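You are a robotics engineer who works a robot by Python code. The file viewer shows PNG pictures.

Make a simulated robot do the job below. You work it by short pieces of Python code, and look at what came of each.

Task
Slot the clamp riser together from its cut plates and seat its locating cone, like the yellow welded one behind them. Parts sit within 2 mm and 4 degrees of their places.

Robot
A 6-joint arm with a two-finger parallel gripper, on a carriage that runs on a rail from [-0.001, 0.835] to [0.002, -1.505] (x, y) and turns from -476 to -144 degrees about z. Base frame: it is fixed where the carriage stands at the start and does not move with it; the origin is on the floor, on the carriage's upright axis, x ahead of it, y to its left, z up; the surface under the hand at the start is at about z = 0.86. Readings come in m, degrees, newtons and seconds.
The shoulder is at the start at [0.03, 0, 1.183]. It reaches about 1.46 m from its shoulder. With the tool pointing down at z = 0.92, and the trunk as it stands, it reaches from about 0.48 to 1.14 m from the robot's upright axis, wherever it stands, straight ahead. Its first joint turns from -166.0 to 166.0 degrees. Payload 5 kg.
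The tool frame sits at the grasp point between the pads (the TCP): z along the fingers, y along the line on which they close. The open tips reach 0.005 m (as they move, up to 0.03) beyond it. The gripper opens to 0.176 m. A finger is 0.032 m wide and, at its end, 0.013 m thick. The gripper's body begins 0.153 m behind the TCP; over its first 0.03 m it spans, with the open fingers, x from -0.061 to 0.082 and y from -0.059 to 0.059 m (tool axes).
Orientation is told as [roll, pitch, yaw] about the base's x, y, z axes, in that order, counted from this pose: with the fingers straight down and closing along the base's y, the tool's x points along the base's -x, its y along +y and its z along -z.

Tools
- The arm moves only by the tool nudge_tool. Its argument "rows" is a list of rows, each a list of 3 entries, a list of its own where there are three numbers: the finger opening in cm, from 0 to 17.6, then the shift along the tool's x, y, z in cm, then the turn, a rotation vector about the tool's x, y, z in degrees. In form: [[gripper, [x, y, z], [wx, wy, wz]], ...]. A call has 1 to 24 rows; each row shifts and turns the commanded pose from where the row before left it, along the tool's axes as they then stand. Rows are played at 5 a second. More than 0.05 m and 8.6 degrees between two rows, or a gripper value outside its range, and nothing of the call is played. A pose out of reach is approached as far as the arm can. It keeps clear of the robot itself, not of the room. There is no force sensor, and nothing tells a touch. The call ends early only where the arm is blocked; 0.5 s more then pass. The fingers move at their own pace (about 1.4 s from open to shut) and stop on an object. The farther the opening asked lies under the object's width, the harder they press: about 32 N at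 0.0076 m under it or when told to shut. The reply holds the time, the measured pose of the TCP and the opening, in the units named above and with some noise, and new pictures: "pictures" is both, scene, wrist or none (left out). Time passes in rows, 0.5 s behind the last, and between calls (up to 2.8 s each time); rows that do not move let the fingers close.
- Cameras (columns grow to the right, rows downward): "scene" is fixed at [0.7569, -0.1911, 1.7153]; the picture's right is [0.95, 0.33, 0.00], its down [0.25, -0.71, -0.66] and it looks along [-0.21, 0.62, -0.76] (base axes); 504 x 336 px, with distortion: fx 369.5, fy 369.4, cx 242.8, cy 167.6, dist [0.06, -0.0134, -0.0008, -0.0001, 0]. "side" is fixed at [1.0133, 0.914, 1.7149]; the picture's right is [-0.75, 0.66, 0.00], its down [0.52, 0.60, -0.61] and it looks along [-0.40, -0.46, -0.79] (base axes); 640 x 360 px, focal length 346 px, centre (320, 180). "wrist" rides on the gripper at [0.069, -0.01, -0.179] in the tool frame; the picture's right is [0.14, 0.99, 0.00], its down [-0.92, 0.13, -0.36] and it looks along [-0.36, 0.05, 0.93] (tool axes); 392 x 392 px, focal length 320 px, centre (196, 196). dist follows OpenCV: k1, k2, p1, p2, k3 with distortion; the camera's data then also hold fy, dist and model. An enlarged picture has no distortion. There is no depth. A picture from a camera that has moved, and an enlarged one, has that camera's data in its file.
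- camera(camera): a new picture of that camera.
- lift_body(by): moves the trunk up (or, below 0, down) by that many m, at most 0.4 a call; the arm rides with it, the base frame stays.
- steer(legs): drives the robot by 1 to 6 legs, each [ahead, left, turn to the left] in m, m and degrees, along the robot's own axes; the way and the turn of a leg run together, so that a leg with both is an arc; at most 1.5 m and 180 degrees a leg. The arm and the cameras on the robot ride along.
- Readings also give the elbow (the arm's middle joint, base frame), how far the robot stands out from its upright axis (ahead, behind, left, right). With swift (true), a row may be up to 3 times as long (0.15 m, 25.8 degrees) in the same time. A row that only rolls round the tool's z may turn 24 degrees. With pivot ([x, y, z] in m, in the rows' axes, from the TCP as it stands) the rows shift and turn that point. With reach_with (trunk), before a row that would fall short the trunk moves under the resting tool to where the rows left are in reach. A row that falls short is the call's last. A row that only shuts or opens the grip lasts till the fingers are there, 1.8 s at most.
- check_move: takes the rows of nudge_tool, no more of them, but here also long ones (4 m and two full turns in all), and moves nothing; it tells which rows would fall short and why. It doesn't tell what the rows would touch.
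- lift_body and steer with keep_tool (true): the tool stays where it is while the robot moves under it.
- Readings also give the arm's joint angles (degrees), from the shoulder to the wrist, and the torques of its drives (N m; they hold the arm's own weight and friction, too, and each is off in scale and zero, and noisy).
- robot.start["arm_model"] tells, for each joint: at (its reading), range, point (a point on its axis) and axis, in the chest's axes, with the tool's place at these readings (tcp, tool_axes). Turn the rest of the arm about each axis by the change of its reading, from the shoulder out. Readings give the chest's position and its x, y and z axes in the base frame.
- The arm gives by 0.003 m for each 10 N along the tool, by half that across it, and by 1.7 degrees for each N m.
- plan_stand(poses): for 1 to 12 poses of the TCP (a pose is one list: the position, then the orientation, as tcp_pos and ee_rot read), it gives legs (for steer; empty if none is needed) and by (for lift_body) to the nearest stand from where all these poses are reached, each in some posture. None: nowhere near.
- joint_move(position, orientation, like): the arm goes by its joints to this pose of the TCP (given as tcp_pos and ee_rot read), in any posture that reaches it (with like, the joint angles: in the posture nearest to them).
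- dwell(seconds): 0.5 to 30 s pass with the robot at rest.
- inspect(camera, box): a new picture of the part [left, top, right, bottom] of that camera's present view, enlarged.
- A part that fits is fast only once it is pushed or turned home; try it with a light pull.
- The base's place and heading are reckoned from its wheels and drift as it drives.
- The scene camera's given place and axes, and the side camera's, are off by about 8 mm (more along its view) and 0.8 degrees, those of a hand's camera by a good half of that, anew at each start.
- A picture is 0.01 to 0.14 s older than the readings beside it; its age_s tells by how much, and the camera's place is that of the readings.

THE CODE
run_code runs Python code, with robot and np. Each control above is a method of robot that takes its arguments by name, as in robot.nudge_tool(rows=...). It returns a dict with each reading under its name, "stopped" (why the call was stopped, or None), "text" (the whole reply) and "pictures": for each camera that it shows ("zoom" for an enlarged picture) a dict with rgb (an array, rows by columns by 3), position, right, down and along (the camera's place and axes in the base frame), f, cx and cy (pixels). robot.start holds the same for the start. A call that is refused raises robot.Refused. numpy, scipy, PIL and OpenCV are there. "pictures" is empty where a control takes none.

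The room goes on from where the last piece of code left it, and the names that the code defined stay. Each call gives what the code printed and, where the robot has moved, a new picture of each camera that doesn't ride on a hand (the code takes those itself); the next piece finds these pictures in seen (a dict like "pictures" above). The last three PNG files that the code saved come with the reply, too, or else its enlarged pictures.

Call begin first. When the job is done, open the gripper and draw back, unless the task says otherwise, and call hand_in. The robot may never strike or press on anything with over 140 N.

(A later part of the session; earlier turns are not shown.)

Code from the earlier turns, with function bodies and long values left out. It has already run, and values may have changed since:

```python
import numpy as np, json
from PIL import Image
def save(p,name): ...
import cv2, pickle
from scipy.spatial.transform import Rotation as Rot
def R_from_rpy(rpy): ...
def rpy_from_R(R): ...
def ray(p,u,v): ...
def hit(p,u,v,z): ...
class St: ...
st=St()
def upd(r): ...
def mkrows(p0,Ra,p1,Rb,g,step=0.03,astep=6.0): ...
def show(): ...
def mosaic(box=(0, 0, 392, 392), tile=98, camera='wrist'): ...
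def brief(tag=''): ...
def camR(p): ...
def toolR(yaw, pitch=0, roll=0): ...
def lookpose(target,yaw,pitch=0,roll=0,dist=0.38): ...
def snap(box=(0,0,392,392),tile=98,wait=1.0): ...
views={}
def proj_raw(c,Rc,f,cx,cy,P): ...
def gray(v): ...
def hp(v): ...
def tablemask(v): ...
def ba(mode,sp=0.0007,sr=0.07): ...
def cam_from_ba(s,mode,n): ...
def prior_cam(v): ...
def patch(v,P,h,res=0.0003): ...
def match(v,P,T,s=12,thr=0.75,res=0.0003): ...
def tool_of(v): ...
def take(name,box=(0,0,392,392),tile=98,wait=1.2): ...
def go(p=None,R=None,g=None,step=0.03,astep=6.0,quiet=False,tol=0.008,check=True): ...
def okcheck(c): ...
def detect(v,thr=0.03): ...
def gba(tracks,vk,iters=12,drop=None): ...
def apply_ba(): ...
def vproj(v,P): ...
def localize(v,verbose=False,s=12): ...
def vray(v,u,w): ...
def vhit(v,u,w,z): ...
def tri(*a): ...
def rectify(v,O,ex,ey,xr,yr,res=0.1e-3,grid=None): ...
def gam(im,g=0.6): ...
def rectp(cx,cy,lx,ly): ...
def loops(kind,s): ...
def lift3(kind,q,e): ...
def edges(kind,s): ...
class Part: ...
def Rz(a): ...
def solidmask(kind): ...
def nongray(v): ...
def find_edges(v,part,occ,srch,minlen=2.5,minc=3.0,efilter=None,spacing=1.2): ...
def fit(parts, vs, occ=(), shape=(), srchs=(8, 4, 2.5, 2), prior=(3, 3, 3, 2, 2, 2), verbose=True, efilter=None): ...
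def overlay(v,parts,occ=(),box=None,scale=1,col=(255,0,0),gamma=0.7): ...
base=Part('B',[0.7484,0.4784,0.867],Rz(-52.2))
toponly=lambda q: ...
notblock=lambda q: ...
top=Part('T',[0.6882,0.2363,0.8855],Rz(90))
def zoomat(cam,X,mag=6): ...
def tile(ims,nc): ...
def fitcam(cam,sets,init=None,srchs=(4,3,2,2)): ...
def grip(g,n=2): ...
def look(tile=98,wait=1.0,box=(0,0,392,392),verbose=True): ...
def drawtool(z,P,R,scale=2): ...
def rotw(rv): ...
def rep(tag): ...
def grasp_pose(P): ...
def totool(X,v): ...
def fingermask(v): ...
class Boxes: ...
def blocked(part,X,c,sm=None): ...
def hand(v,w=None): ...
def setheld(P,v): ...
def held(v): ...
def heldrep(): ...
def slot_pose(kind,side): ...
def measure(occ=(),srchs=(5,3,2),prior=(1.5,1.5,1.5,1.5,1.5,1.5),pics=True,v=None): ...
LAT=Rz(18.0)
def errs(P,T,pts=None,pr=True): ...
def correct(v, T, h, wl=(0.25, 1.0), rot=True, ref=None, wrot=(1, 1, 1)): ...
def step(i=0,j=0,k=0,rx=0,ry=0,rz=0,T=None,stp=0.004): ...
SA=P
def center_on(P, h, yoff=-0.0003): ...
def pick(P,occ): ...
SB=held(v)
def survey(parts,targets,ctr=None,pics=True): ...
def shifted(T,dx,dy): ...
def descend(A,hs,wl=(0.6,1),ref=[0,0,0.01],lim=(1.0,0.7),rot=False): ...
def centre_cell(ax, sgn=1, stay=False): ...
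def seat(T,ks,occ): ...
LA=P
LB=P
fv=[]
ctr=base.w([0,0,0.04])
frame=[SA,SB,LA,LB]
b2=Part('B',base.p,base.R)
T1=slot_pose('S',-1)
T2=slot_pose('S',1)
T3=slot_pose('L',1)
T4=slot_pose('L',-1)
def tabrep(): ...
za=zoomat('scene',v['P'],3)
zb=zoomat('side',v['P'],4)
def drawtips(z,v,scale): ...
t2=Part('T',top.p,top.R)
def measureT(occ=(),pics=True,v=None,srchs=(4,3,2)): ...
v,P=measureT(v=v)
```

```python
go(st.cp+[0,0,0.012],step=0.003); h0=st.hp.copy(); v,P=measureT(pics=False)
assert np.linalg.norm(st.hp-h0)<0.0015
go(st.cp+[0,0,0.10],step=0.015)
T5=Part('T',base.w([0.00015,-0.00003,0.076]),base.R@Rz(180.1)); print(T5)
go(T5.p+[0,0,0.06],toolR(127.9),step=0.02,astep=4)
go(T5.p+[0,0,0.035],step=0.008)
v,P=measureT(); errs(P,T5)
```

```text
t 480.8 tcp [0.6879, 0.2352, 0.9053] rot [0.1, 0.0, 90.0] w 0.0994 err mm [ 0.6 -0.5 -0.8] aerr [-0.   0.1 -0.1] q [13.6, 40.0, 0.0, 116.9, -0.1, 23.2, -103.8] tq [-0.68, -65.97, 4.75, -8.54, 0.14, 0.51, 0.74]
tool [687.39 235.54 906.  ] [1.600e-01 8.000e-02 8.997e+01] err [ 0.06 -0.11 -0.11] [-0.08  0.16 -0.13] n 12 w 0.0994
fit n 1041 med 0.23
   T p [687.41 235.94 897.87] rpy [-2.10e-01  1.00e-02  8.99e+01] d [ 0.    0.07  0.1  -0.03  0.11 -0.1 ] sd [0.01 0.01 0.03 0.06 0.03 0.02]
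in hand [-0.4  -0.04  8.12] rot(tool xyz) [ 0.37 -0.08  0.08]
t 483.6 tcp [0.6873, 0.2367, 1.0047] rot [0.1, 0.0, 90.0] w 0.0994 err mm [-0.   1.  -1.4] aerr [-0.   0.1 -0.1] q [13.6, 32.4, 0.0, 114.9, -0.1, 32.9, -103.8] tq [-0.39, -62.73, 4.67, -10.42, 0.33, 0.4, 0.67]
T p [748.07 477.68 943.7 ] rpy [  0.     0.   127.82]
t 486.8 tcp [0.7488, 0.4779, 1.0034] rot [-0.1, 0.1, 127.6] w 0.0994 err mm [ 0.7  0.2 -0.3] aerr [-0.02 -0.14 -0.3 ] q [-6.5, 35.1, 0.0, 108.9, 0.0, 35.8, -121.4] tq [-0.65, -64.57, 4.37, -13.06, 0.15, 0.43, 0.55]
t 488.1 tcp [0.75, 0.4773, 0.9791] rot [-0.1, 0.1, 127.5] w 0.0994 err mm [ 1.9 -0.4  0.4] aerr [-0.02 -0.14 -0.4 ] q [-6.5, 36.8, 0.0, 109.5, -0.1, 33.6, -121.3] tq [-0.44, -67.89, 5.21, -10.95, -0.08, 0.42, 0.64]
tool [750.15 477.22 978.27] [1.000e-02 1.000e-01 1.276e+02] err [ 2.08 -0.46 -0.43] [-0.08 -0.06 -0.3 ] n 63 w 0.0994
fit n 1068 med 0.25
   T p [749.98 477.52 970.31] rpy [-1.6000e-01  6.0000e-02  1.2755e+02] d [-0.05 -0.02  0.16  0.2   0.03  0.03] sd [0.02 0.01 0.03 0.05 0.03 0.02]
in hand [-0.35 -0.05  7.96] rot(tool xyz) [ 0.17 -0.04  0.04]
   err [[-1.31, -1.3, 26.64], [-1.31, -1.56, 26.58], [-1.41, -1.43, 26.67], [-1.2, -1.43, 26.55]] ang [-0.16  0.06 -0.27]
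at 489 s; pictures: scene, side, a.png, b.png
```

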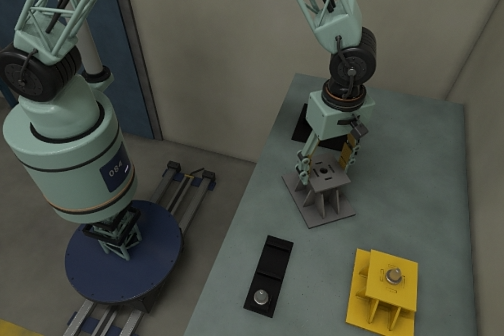

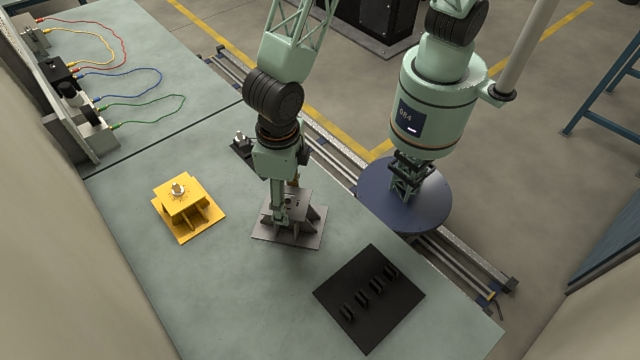

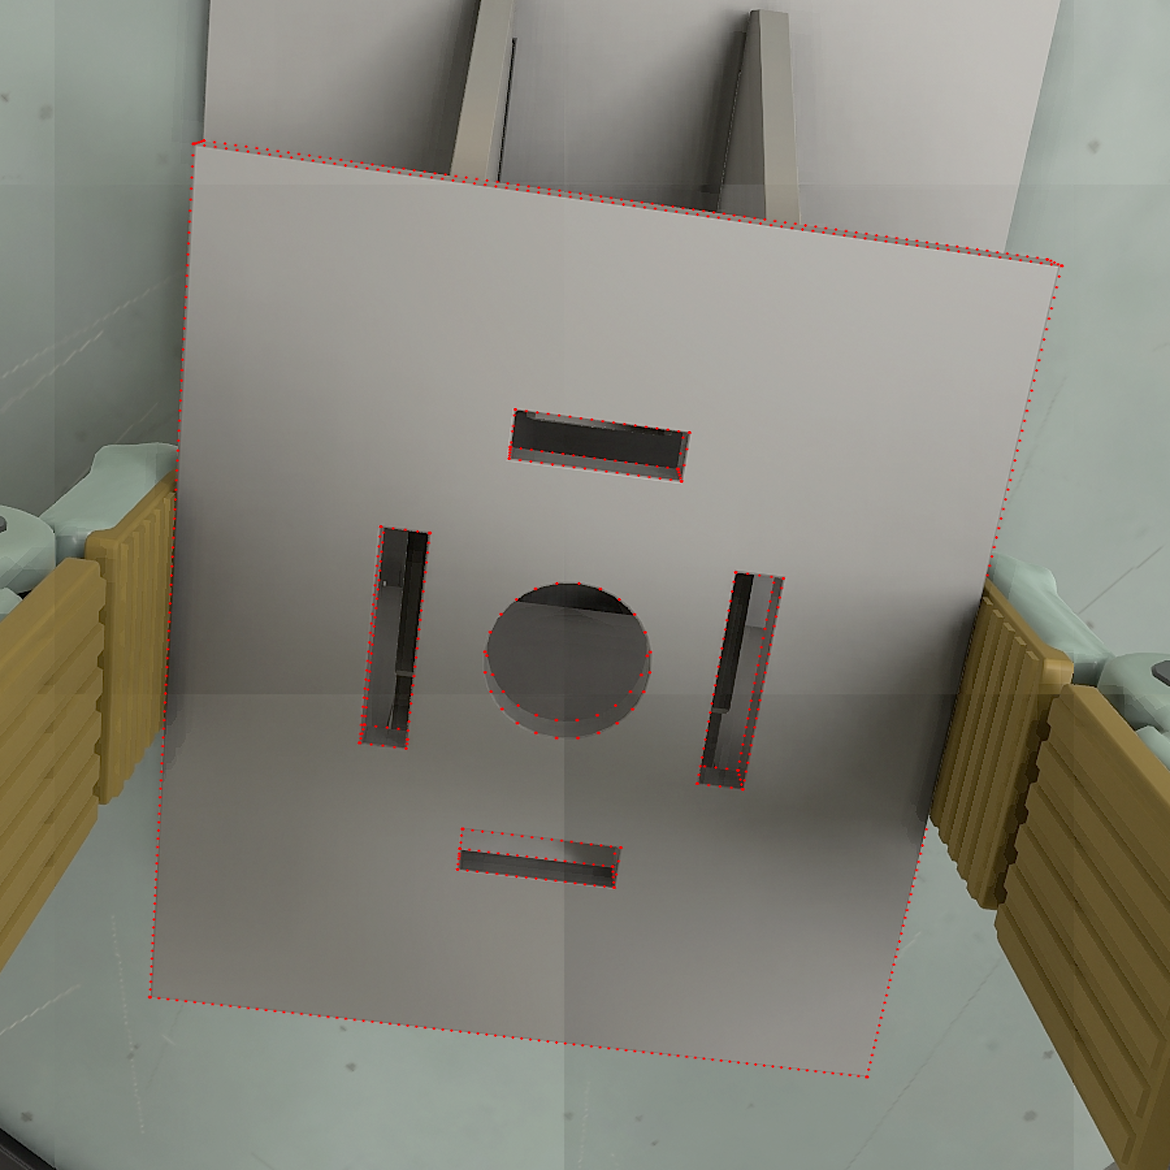

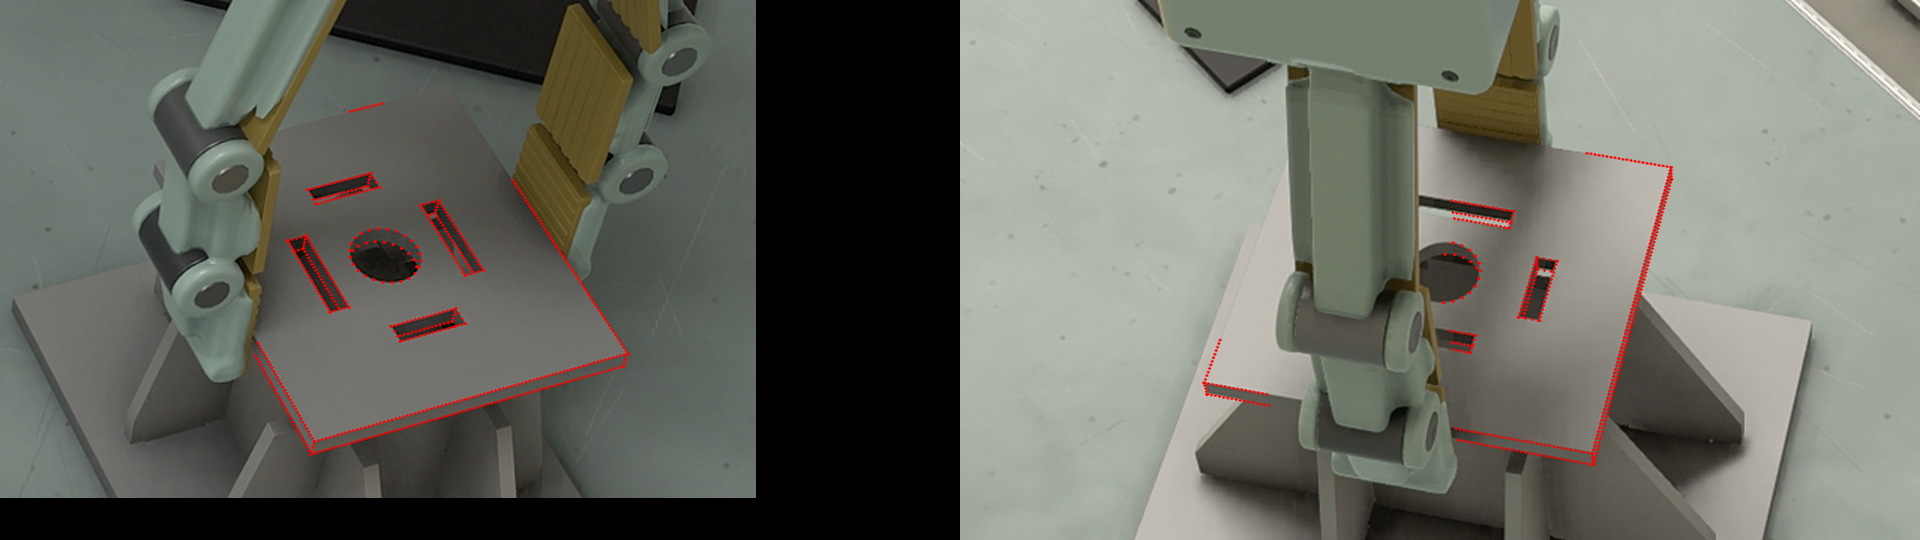

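```python
refT=[0,0,-0.006]
for h in [16,12,10,9]:
    correct(st.v,T5,h*1e-3,wl=(1,1),ref=refT,rot=False); v=look(); e,a=errs(held(v),T5)
v,P=measureT(v=v); errs(P,T5)
```

```text
step [ -2.   1. -11.] turn [0. 0. 0.] predict [ 0.31  0.11 -0.39]
tool [747.28 477.42 967.43] [2.000e-02 1.000e-01 1.276e+02] err [ 1.42 -0.59 -0.27] [-0.09 -0.05 -0.3 ] n 53 w 0.0994
   err [[0.61, 0.84, 15.79], [0.61, 0.58, 15.74], [0.51, 0.71, 15.83], [0.71, 0.71, 15.71]] ang [-0.15  0.06 -0.27]
   step [ 1.  0. -4.] turn [0. 0. 0.] predict [ 0.27 -0.23 -0.23]
tool [748.52 477.7  963.41] [2.000e-02 9.000e-02 1.276e+02] err [ 1.71 -0.62 -0.29] [-0.08 -0.04 -0.3 ] n 51 w 0.0994
   err [[0.07, -0.31, 11.77], [0.07, -0.56, 11.73], [-0.03, -0.43, 11.81], [0.17, -0.44, 11.69]] ang [-0.15  0.05 -0.26]
   step [ 0.  0. -2.] turn [0. 0. 0.] predict [ 0.07 -0.43 -0.25]
tool [748.64 477.71 961.84] [1.000e-02 1.000e-01 1.276e+02] err [ 1.83 -0.61  0.14] [-0.08 -0.05 -0.3 ] n 52 w 0.0994
   err [[0.01, -0.41, 10.2], [0.0, -0.67, 10.15], [-0.1, -0.54, 10.24], [0.11, -0.54, 10.12]] ang [-0.16  0.05 -0.27]
   step [-1.  0. -1.] turn [0. 0. 0.] predict [0.34 0.4  0.18]
tool [747.48 478.31 960.27] [1.0000e-02 9.0000e-02 1.2759e+02] err [ 1.62  0.3  -0.43] [-0.08 -0.05 -0.31] n 52 w 0.0994
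   err [[1.19, 0.14, 8.63], [1.19, -0.12, 8.58], [1.09, 0.01, 8.67], [1.3, 0.01, 8.54]] ang [-0.17  0.05 -0.27]
fit n 1075 med 0.24
   T p [747.31 478.66 952.22] rpy [-1.300e-01  4.000e-02  1.276e+02] d [ 0.04 -0.03 -0.09  0.04 -0.02  0.05] sd [0.01 0.01 0.03 0.05 0.03 0.02]
in hand [-0.39 -0.08  8.05] rot(tool xyz) [ 0.13 -0.06 -0.01]
   err [[1.24, 0.1, 8.53], [1.24, -0.12, 8.5], [1.15, -0.01, 8.56], [1.32, -0.01, 8.47]] ang [-0.13  0.04 -0.22]
at 496 s; pictures: scene, side, a.png, b.png
```

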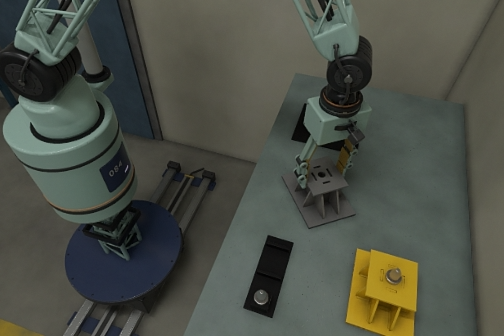

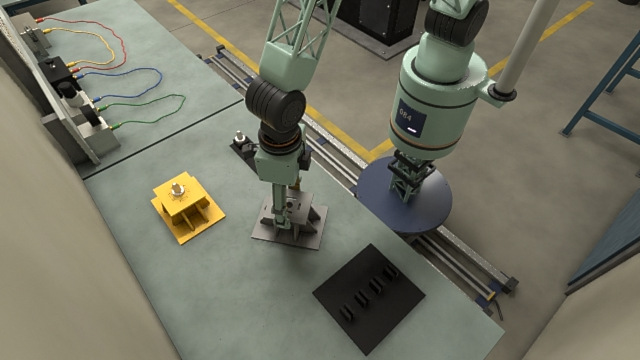

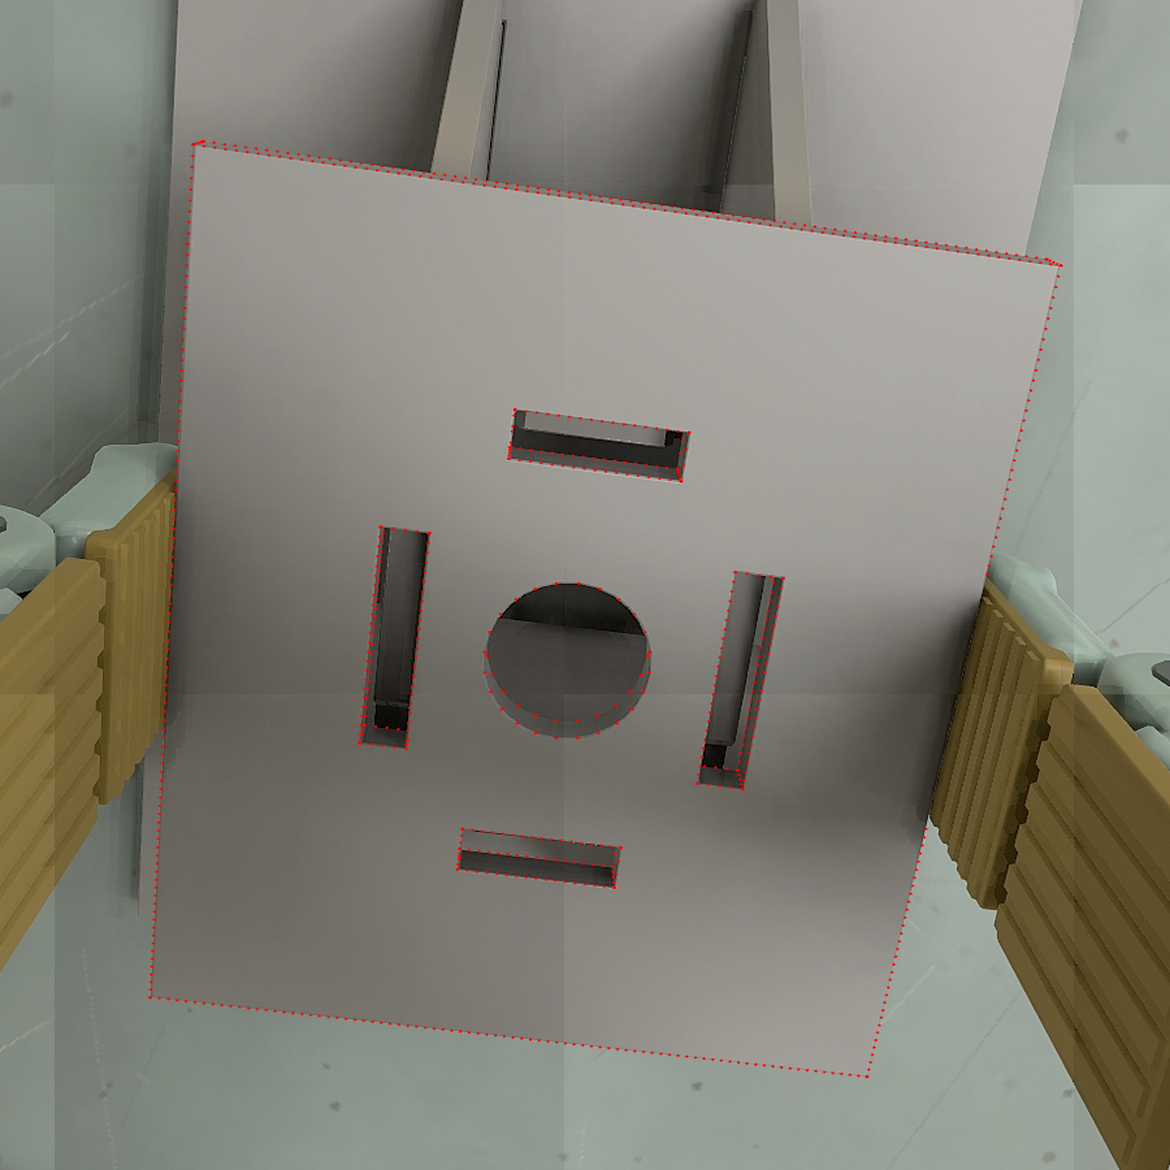

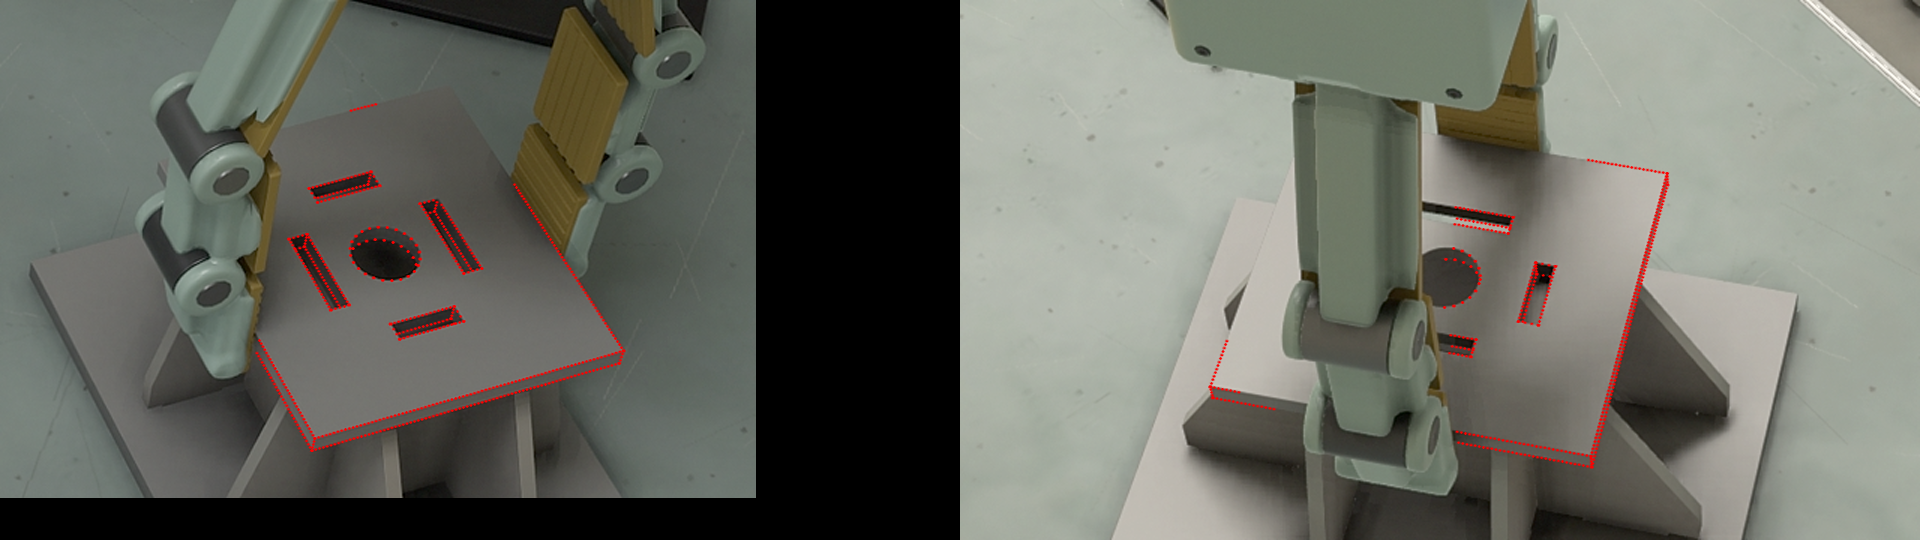

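```python
def cerr(T):
    e,a=errs(held(st.v),T,pr=False); return e.mean(0)
v=step(j=-1,k=-1); print(cerr(T5).round(2))
for it in range(8):
    e=cerr(T5)
    if abs(e[0])<0.27 and abs(e[1])<0.3: break
    d=-(T5.R@[e[0],e[1],0])@LAT; s_=np.round(d[:2]); k=0 if 6.6<e[2]<8.3 else int(round(7.4-e[2]))
    if not s_.any():
        # no whole step helps: overshoot along the worse axis and come back, so that the drives settle from the other side
        ax=int(abs(d[1])>abs(d[0])); o=np.zeros(3); o[ax]=np.sign(d[ax])*2
        go(st.cp+LAT@o*1e-3,quiet=True); s_=-o[:2]; print('   overshoot',o)
    v=step(i=s_[0],j=s_[1],k=k); print(s_,k,cerr(T5).round(2))
errs(held(st.v),T5)
Image.fromarray(gam(st.v['rgb'][450:1000,560:1020],0.6)).resize((920,1100),Image.BICUBIC).save('a.png')
```

```text
tool [748.1  476.97 959.51] [1.000e-02 1.000e-01 1.276e+02] err [ 1.94 -0.09 -0.19] [-0.08 -0.05 -0.3 ] n 53 w 0.0994
[-0.21  0.32  7.76]
   overshoot [0. 2. 0.]
tool [747.65 476.63 959.14] [1.000e-02 1.000e-01 1.276e+02] err [ 1.48 -0.43 -0.56] [-0.08 -0.05 -0.3 ] n 50 w 0.0994
[-0. -2.] 0 [-0.2   0.88  7.39]
tool [748.72 476.96 959.59] [1.000e-02 9.000e-02 1.276e+02] err [ 1.6  -0.42 -0.11] [-0.08 -0.05 -0.3 ] n 54 w 0.0994
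[1. 0.] 0 [-0.59 -0.16  7.84]
tool [748.52 477.92 959.02] [1.000e-02 1.000e-01 1.276e+02] err [ 1.71 -0.4  -0.68] [-0.08 -0.05 -0.3 ] n 54 w 0.0994
[-0.  1.] 0 [ 0.29 -0.6   7.27]
   overshoot [ 0. -2.  0.]
tool [748.73 478.45 959.46] [0.000e+00 9.000e-02 1.276e+02] err [ 1.92  0.13 -0.24] [-0.08 -0.06 -0.3 ] n 53 w 0.0994
[-0.  2.] 0 [ 0.58 -1.09  7.71]
tool [747.35 476.85 959.19] [1.0000e-02 1.0000e-01 1.2759e+02] err [ 1.18 -0.21 -0.51] [-0.09 -0.05 -0.31] n 52 w 0.0994
[-1. -1.] 0 [0.16 0.99 7.44]
tool [748.67 477.2  959.25] [2.000e-02 1.000e-01 1.276e+02] err [ 1.56 -0.17 -0.45] [-0.09 -0.04 -0.3 ] n 53 w 0.0994
[1. 0.] 0 [-0.37 -0.27  7.5 ]
   overshoot [-2.  0.  0.]
tool [748.74 477.17 959.32] [2.000e-02 1.000e-01 1.276e+02] err [ 1.62 -0.2  -0.38] [-0.09 -0.05 -0.3 ] n 52 w 0.0994
[ 2. -0.] 0 [-0.44 -0.31  7.57]
   overshoot [-2.  0.  0.]
tool [748.89 477.14 959.11] [2.000e-02 1.000e-01 1.276e+02] err [ 1.77 -0.23 -0.59] [-0.09 -0.05 -0.3 ] n 53 w 0.0994
[ 2. -0.] 0 [-0.56 -0.41  7.36]
   err [[-0.56, -0.3, 7.38], [-0.56, -0.51, 7.34], [-0.64, -0.41, 7.4], [-0.47, -0.41, 7.31]] ang [-0.12  0.04 -0.21]
at 512 s; pictures: scene, side, a.png
```

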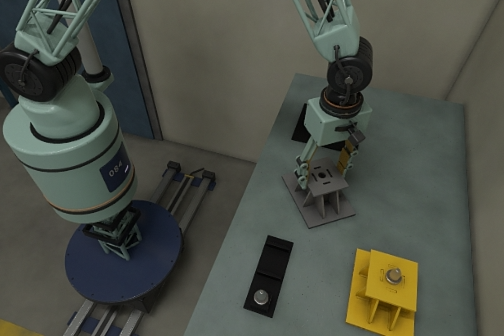

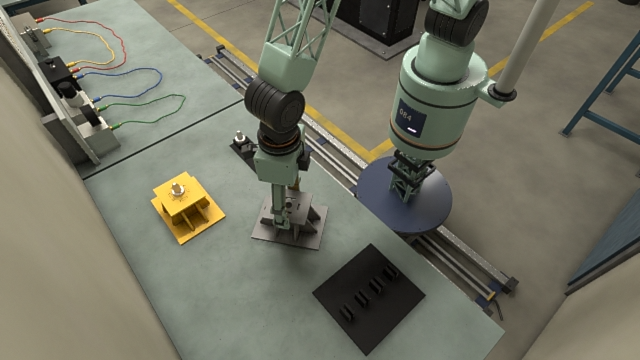

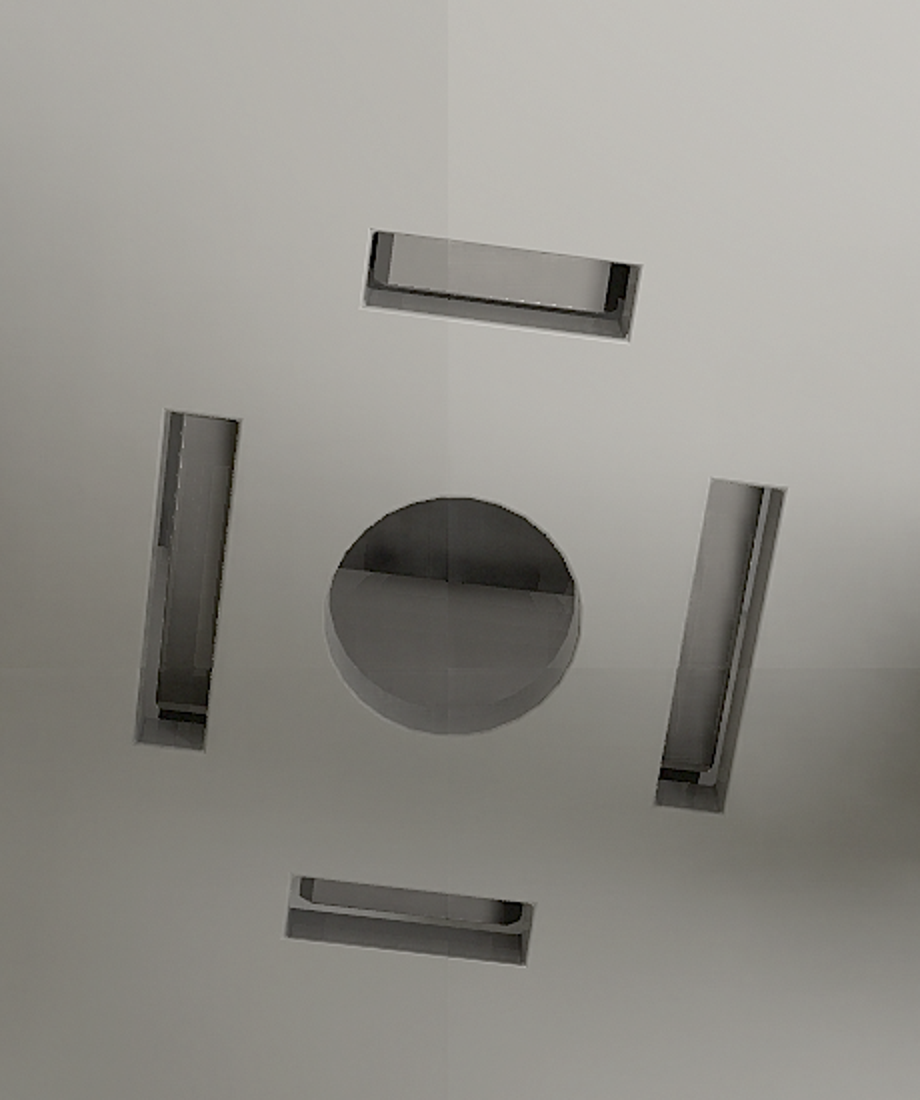

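```python
cB=st.cp.copy()   # command that gives about (-0.45,-0.3)
rng=np.random.default_rng(1)
def good(e): return abs(e[0])<0.27 and abs(e[1])<0.32
tries=[((-1,0),(0,1,1)),((-1,0),(0,1,2)),((-1,0),(1,1,3)),((0,0),(0,1,1)),((-1,0),(-1,0,3)),((0,0),(0,1,3)),((-1,1),(0,-1,2)),((0,1),(0,-1,1)),((-1,0),(0,0,4)),((-1,1),(-1,-1,3))]
for tg,off in tries:
    c=cB+LAT@np.array([tg[0],tg[1],0])*1e-3
    go(c+LAT@np.array(off)*1e-3,quiet=True); upd(robot.dwell(seconds=0.5)); go(c,step=0.004,quiet=True); v=look(verbose=False); e=cerr(T5); print(tg,off,e.round(2))
    if good(e): break
errs(held(st.v),T5)
Image.fromarray(gam(st.v['rgb'][450:1000,560:1020],0.6)).resize((690,825),Image.BICUBIC).save('a.png')
```

```text
(-1, 0) (0, 1, 1) [-0.39  0.37  7.19]
(-1, 0) (0, 1, 2) [-0.5   0.24  7.46]
(-1, 0) (1, 1, 3) [0.01 0.72 7.86]
(0, 0) (0, 1, 1) [-0.46 -0.38  7.74]
(-1, 0) (-1, 0, 3) [-0.13  0.92  7.7 ]
(0, 0) (0, 1, 3) [ 0.34 -0.53  7.65]
(-1, 1) (0, -1, 2) [1.08 0.35 7.98]
(0, 1) (0, -1, 1) [ 0.63 -0.79  7.95]
(-1, 0) (0, 0, 4) [0.06 1.17 7.57]
(-1, 1) (-1, -1, 3) [0.7  0.35 7.65]
   err [[0.7, 0.46, 7.66], [0.7, 0.25, 7.63], [0.61, 0.35, 7.69], [0.78, 0.35, 7.6]] ang [-0.12  0.03 -0.21]
at 537 s; pictures: scene, side, a.png
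```

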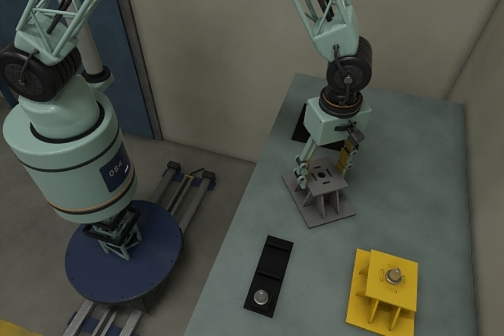

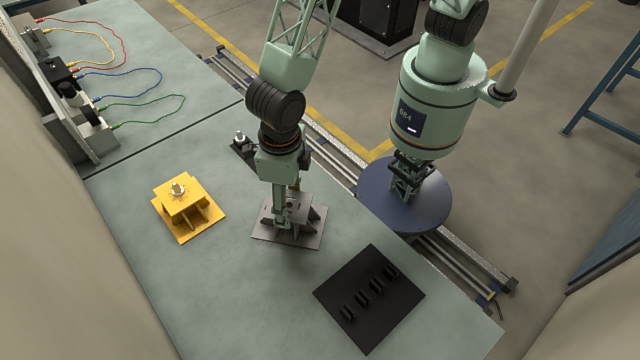

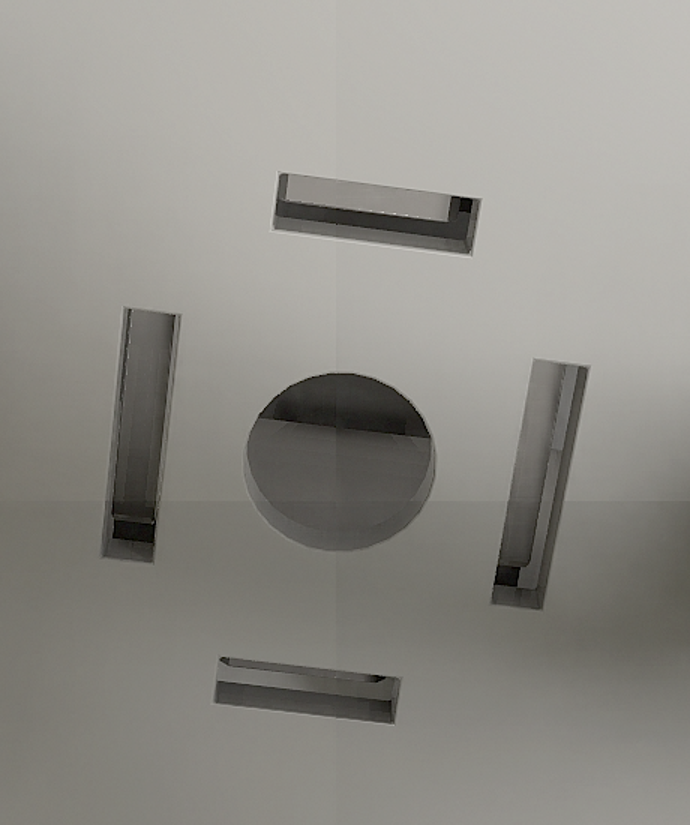

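```python
tries=[((0,0),(0,0,4)),((0,0),(-1,0,3)),((0,0),(0,0,5)),((0,0),(0,-1,4)),((0,0),(0,0,3)),((0,0),(1,0,4)),((0,0),(0,0,6)),((0,0),(0,-1,6)),((0,0),(0,0,8)),((0,0),(0,0,2))]
for tg,off in tries:
    c=cB+LAT@np.array([tg[0],tg[1],0])*1e-3
    go(c+LAT@np.array(off)*1e-3,quiet=True); upd(robot.dwell(seconds=0.5)); go(c,step=0.004,quiet=True); v=look(verbose=False); e=cerr(T5); print(tg,off,e.round(2))
    if good(e): break
errs(held(st.v),T5)
Image.fromarray(gam(st.v['rgb'][450:1000,560:1020],0.6)).resize((690,825),Image.BICUBIC).save('a.png')
```

```text
(0, 0) (0, 0, 4) [-0.74 -0.55  7.49]
(0, 0) (-1, 0, 3) [-0.77 -0.45  7.9 ]
(0, 0) (0, 0, 5) [-0.76 -0.22  7.3 ]
(0, 0) (0, -1, 4) [-0.64 -0.73  7.52]
(0, 0) (0, 0, 3) [-0.5  -0.04  7.32]
(0, 0) (1, 0, 4) [-0.63 -0.07  7.85]
(0, 0) (0, 0, 6) [-0.35 -0.13  7.99]
(0, 0) (0, -1, 6) [-0.69 -0.65  7.23]
(0, 0) (0, 0, 8) [-0.65 -0.14  7.97]
(0, 0) (0, 0, 2) [-0.79 -0.37  7.83]
   err [[-0.79, -0.27, 7.85], [-0.79, -0.48, 7.82], [-0.87, -0.37, 7.88], [-0.71, -0.37, 7.79]] ang [-0.12  0.04 -0.22]
at 564 s; pictures: scene, side, a.png
```

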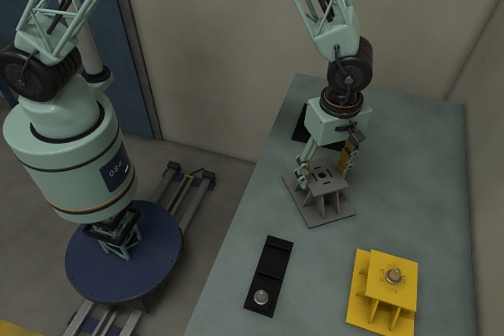

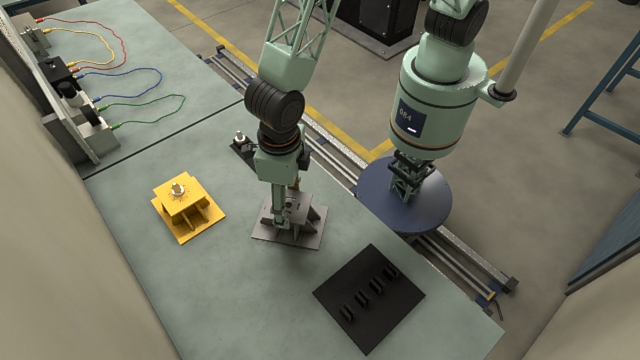

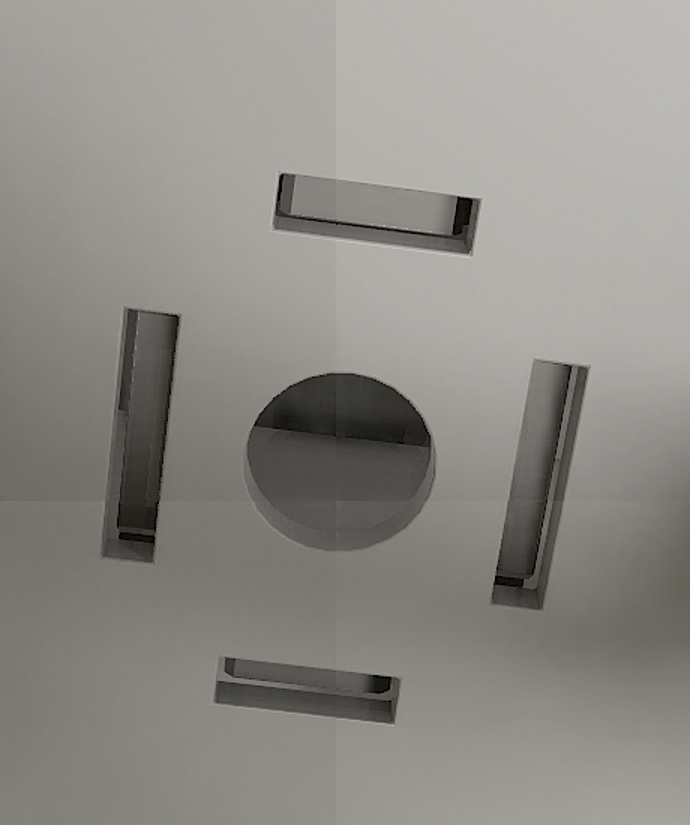

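```python
go(cB+[0,0,0.003],quiet=True); go(R=rotw(LAT@np.array([1.5,0,0]))@st.cR,quiet=True)
cB=cB+LAT@np.array([0,-0.0003,0])
def good(e): return abs(e[0])<0.22 and abs(e[1])<0.27
tries=[((-1,0),(0,1,1)),((-1,0),(0,1,2)),((0,0),(0,0,6)),((-1,0),(0,1,1)),((0,0),(0,0,3)),((-1,0),(0,2,1)),((-1,0),(1,1,1)),((0,0),(1,0,4)),((-1,0),(0,1,2)),((-1,0),(0,1,1))]
for tg,off in tries:
    c=cB+LAT@np.array([tg[0],tg[1],0])*1e-3
    go(c+LAT@np.array(off)*1e-3,quiet=True); upd(robot.dwell(seconds=0.5)); go(c,step=0.004,quiet=True); v=look(verbose=False); e=cerr(T5); print(tg,off,e.round(2))
    if good(e): break
errs(held(st.v),T5)
Image.fromarray(gam(st.v['rgb'][450:1000,560:1020],0.6)).resize((690,825),Image.BICUBIC).save('a.png')
```

```text
(-1, 0) (0, 1, 1) [0.03 0.52 8.  ]
(-1, 0) (0, 1, 2) [-0.1   0.31  7.85]
(0, 0) (0, 0, 6) [-0.35 -0.79  7.64]
(-1, 0) (0, 1, 1) [0.09 0.18 8.16]
   err [[0.1, 0.28, 7.48], [0.09, 0.08, 8.85], [0.01, 0.18, 8.39], [0.18, 0.18, 7.94]] ang [-0.58 -1.4  -0.21]
at 576 s; pictures: scene, side, a.png
```

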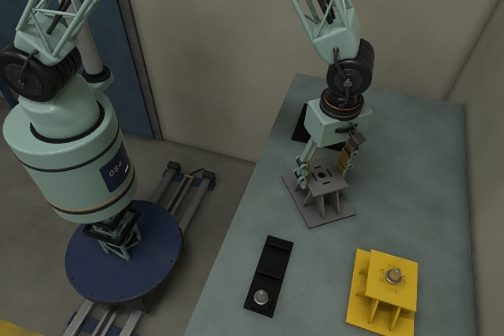

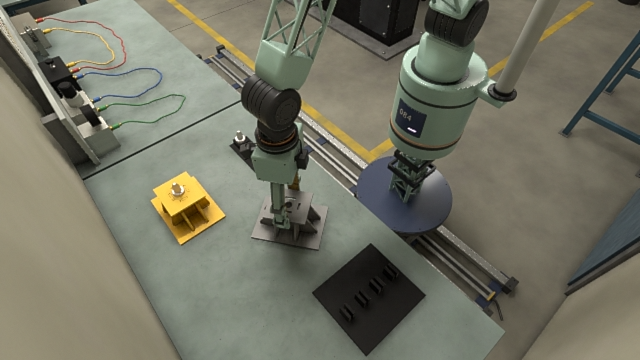

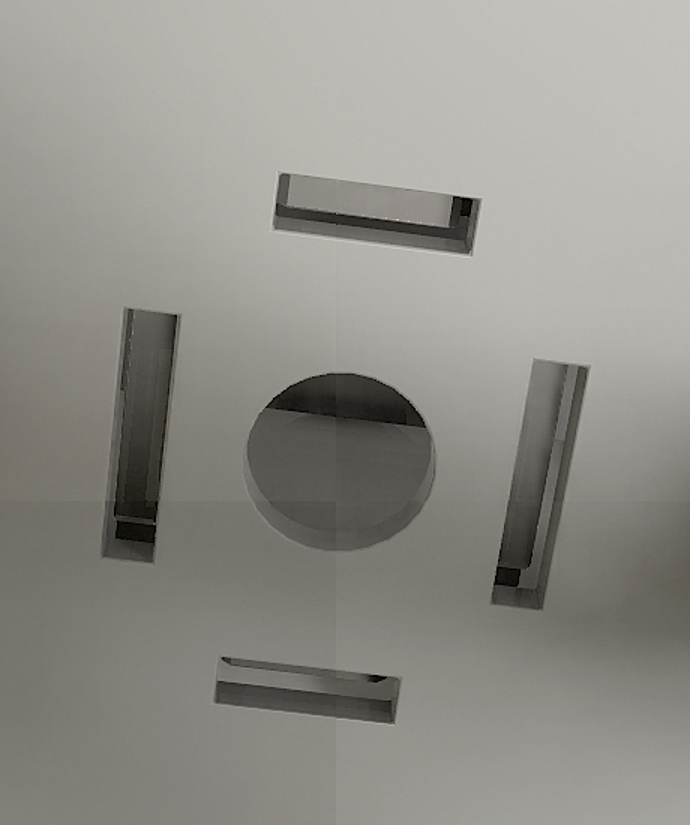

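```python
z0=(st.v['P']-st.cp)[2]
for k in [-1,-1,-1,-1]:
    v=step(k=k); e,a=errs(held(v),T5); lag=((v['P']-st.cp)[2]-z0)*1e3; print('lag',round(lag,2))
    if lag>1.0: break
v,P=measureT(v=st.v); errs(P,T5)
```

```text
tool [748.29 477.02 958.38] [ -0.44  -1.32 127.61] err [ 2.03  0.24 -0.32] [-0.11  0.01 -0.3 ] n 51 w 0.0994
   err [[0.08, 0.13, 5.97], [0.06, -0.07, 7.32], [-0.02, 0.03, 6.86], [0.15, 0.03, 6.42]] ang [-0.57 -1.38 -0.21]
lag -0.52
tool [748.42 477.04 957.81] [ -0.44  -1.34 127.61] err [2.16 0.27 0.11] [-0.1   0.01 -0.3 ] n 48 w 0.0994
   err [[0.02, 0.01, 5.39], [-0.0, -0.19, 6.76], [-0.08, -0.09, 6.29], [0.09, -0.09, 5.85]] ang [-0.58 -1.4  -0.21]
lag -0.09
tool [748.53 477.08 956.27] [ -0.45  -1.34 127.61] err [ 2.27  0.31 -0.43] [-0.1  0.  -0.3] n 47 w 0.0994
   err [[-0.02, -0.1, 3.85], [-0.04, -0.3, 5.21], [-0.11, -0.2, 4.75], [0.06, -0.2, 4.31]] ang [-0.58 -1.39 -0.21]
lag -0.63
tool [748.09 476.97 955.14] [ -0.44  -1.34 127.61] err [ 1.83  0.19 -0.56] [-0.1   0.01 -0.29] n 47 w 0.0994
   err [[0.16, 0.31, 2.72], [0.14, 0.11, 4.09], [0.07, 0.21, 3.63], [0.23, 0.21, 3.18]] ang [-0.58 -1.39 -0.21]
lag -0.76
fit n 1077 med 0.24
   T p [747.83 477.48 947.1 ] rpy [ -0.68  -1.4  127.58] d [-0.02  0.04 -0.   -0.1  -0.   -0.04] sd [0.02 0.01 0.03 0.05 0.03 0.02]
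in hand [-0.37 -0.04  8.05] rot(tool xyz) [ 0.24 -0.06  0.03]
   err [[0.14, 0.36, 2.72], [0.12, 0.12, 4.09], [0.03, 0.24, 3.66], [0.23, 0.24, 3.14]] ang [-0.68 -1.4  -0.25]
at 582 s; pictures: scene, side, a.png, b.png
```

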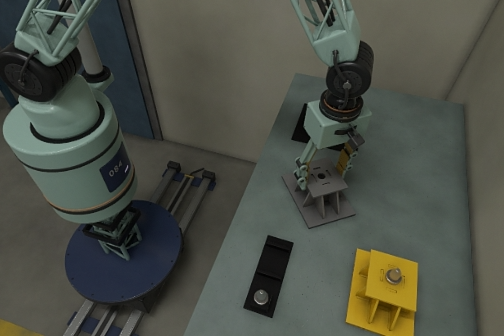

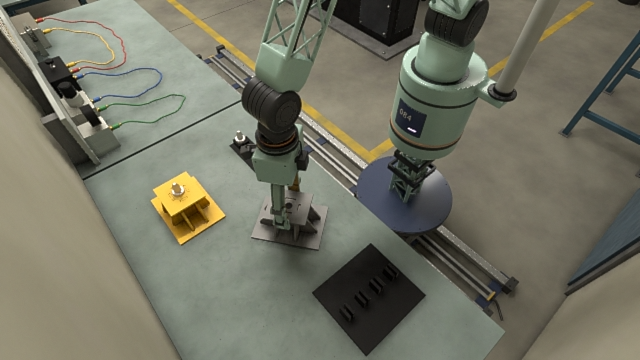

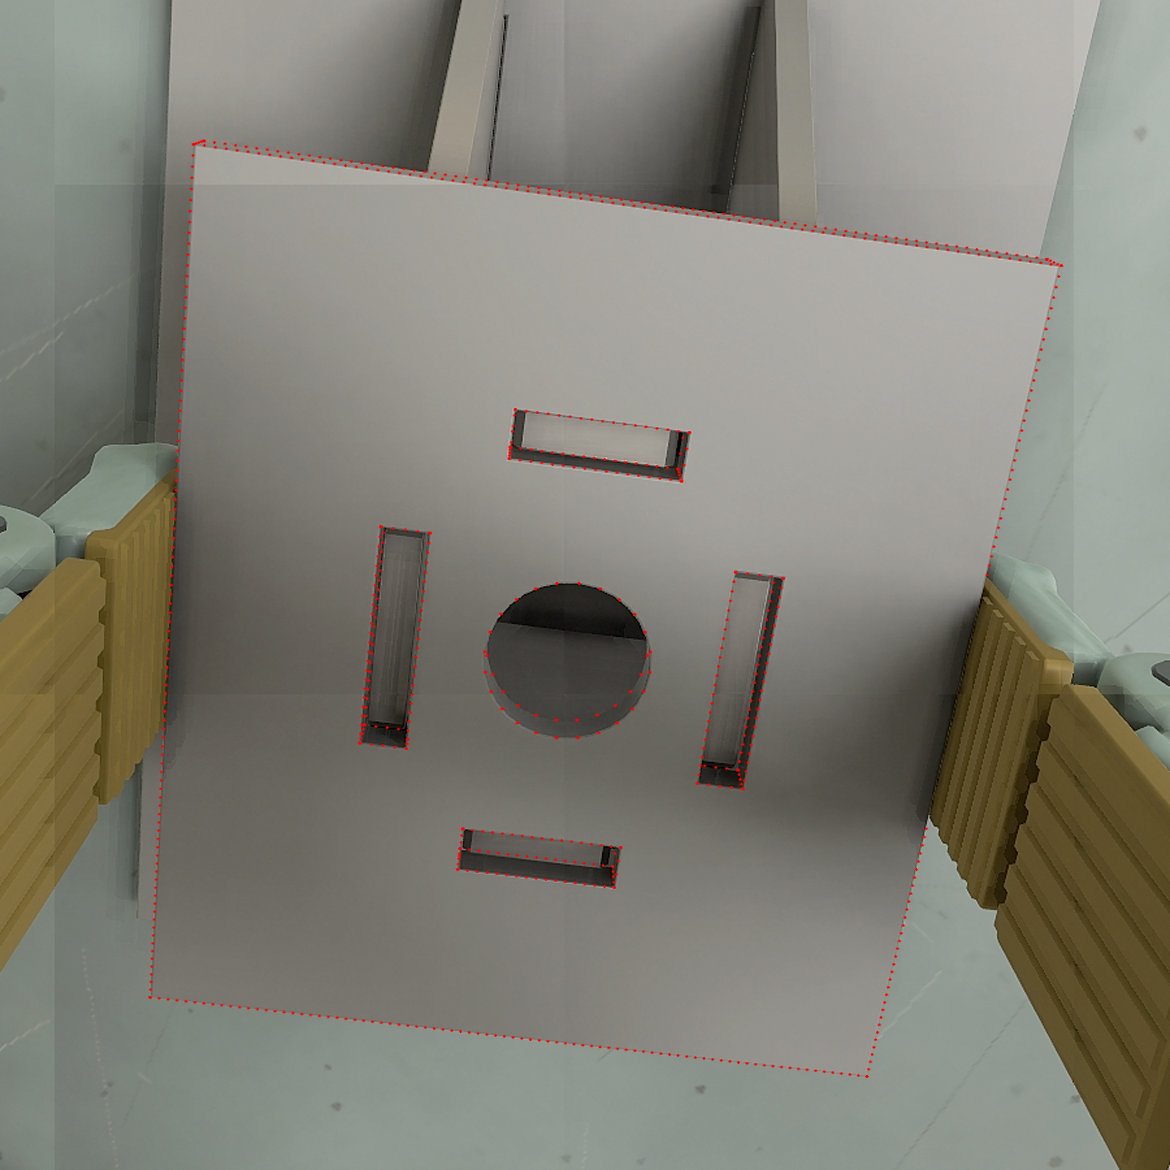

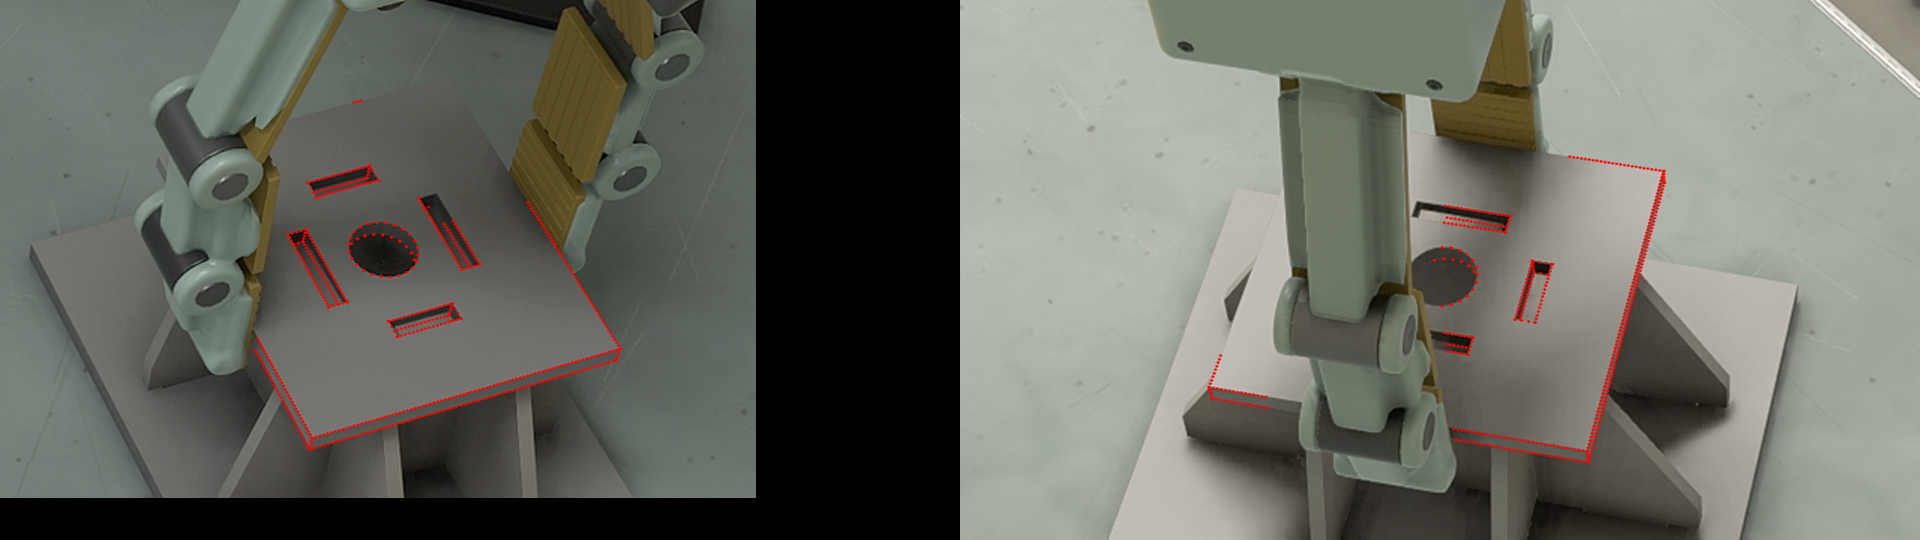

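```python
v=step(rx=-0.5); errs(held(v),T5)
v=step(rx=-0.5,k=-1); errs(held(v),T5)
v=step(rx=-0.5,k=-1); errs(held(v),T5)
for n in range(4):
    zb_=v['P'][2]; v=step(k=-1); e,a=errs(held(v),T5)
    if zb_-v['P'][2]<0.0003: break
v,P=measureT(v=v,pics=False); e,a=errs(P,T5)
assert e[:,2].max()<0.7
TOP=P
grip(9.9); grip(10.5); grip(11.6)
go(st.cp+[0,0,0.04],step=0.008); go(st.cp+[0,0,0.04],step=0.02)
v=look(); za=zoomat('scene',TOP.p-[0,0,0.02],5); zb=zoomat('side',TOP.p-[0,0,0.02],5)
fit([TOP],[v,za,zb],occ=[hand(v)],srchs=(4,3,2),efilter=toponly); errs(TOP,T5)
save(v,'a.png'); Image.fromarray(tile([gam(za['rgb'],.7),gam(zb['rgb'],.8)],2)).save('b.png')
```

```text
tool [748.24 477.06 955.11] [ -0.28  -0.86 127.61] err [ 1.98  0.28 -0.59] [-0.1   0.   -0.29] n 45 w 0.0994
   err [[-0.01, 0.23, 2.92], [-0.01, -0.01, 3.82], [-0.1, 0.11, 3.56], [0.09, 0.11, 3.17]] ang [-0.51 -0.92 -0.25]
tool [748.08 477.01 953.79] [-1.0000e-01 -3.9000e-01  1.2761e+02] err [ 1.82  0.23 -0.91] [-0.11  0.01 -0.29] n 48 w 0.0994
   err [[-0.06, 0.43, 1.82], [-0.06, 0.19, 2.26], [-0.15, 0.31, 2.17], [0.03, 0.31, 1.91]] ang [-0.34 -0.45 -0.24]
tool [748.17 477.05 953.27] [4.0000e-02 8.0000e-02 1.2762e+02] err [ 1.91  0.28 -0.43] [-0.09 -0.02 -0.28] n 54 w 0.0994
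   err [[-0.2, 0.37, 1.53], [-0.2, 0.14, 1.51], [-0.29, 0.25, 1.6], [-0.1, 0.25, 1.45]] ang [-0.19  0.02 -0.24]
tool [747.9  476.99 952.07] [4.0000e-02 6.0000e-02 1.2762e+02] err [ 1.64  0.21 -0.63] [-0.07 -0.01 -0.28] n 54 w 0.0994
   err [[-0.08, 0.61, 0.32], [-0.08, 0.38, 0.32], [-0.17, 0.5, 0.4], [0.01, 0.5, 0.25]] ang [-0.2   0.   -0.24]
tool [748.02 477.02 951.77] [8.0000e-02 9.0000e-02 1.2762e+02] err [1.76 0.24 0.07] [-0.11  0.01 -0.28] n 51 w 0.0994
   err [[-0.14, 0.51, 0.04], [-0.14, 0.28, 0.01], [-0.23, 0.4, 0.08], [-0.05, 0.39, -0.04]] ang [-0.16  0.02 -0.23]
fit n 1051 med 0.4
   T p [747.74 477.34 943.62] rpy [-1.9000e-01  3.0000e-02  1.2755e+02] d [ 0.07  0.06 -0.1  -0.03  0.01 -0.04] sd [0.01 0.01 0.03 0.05 0.03 0.02]
in hand [-0.44  0.02  8.15] rot(tool xyz) [ 0.27 -0.05  0.07]
   err [[-0.07, 0.59, -0.06], [-0.07, 0.32, -0.09], [-0.18, 0.45, -0.0], [0.03, 0.45, -0.15]] ang [-0.19  0.03 -0.27]
grip 9.9 -> 0.0995
grip 10.5 -> 0.1055
grip 11.6 -> 0.1156
t 595.9 tcp [0.7462, 0.4763, 0.9915] rot [-0.1, 0.2, 127.6] w 0.1156 err mm [-0.1 -0.5 -0.2] aerr [-0.1 -0.2 -0.3] q [-6.5, 35.8, 0.0, 109.5, -0.1, 34.7, -121.4] tq [-1.82, -62.29, 3.95, -9.54, -0.15, 0.28, 0.79]
t 596.7 tcp [0.749, 0.4782, 1.0316] rot [-0.2, 0.3, 127.6] w 0.1156 err mm [ 2.7  1.4 -0.1] aerr [-0.11 -0.34 -0.3 ] q [-6.6, 33.2, 0.0, 108.2, -0.2, 38.5, -121.2] tq [0.0, -62.66, 4.87, -11.51, 0.06, 0.57, 0.53]
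tool [ 748.4   477.96 1031.43] [5.0000e-02 8.0000e-02 1.2765e+02] err [ 2.14  1.18 -0.27] [-0.09 -0.01 -0.25] n 107 w 0.1156
fit n 1392 med 0.28
   T p [747.65 477.18 943.73] rpy [-1.300e-01 -9.000e-02  1.276e+02] d [-0.07  0.16  0.1   0.06 -0.12  0.05] sd [0.02 0.01 0.03 0.05 0.05 0.02]
   err [[-0.13, 0.73, -0.02], [-0.13, 0.52, 0.07], [-0.22, 0.62, 0.08], [-0.05, 0.62, -0.02]] ang [-0.14 -0.09 -0.22]
at 598 s; pictures: scene, side, a.png, b.png
```

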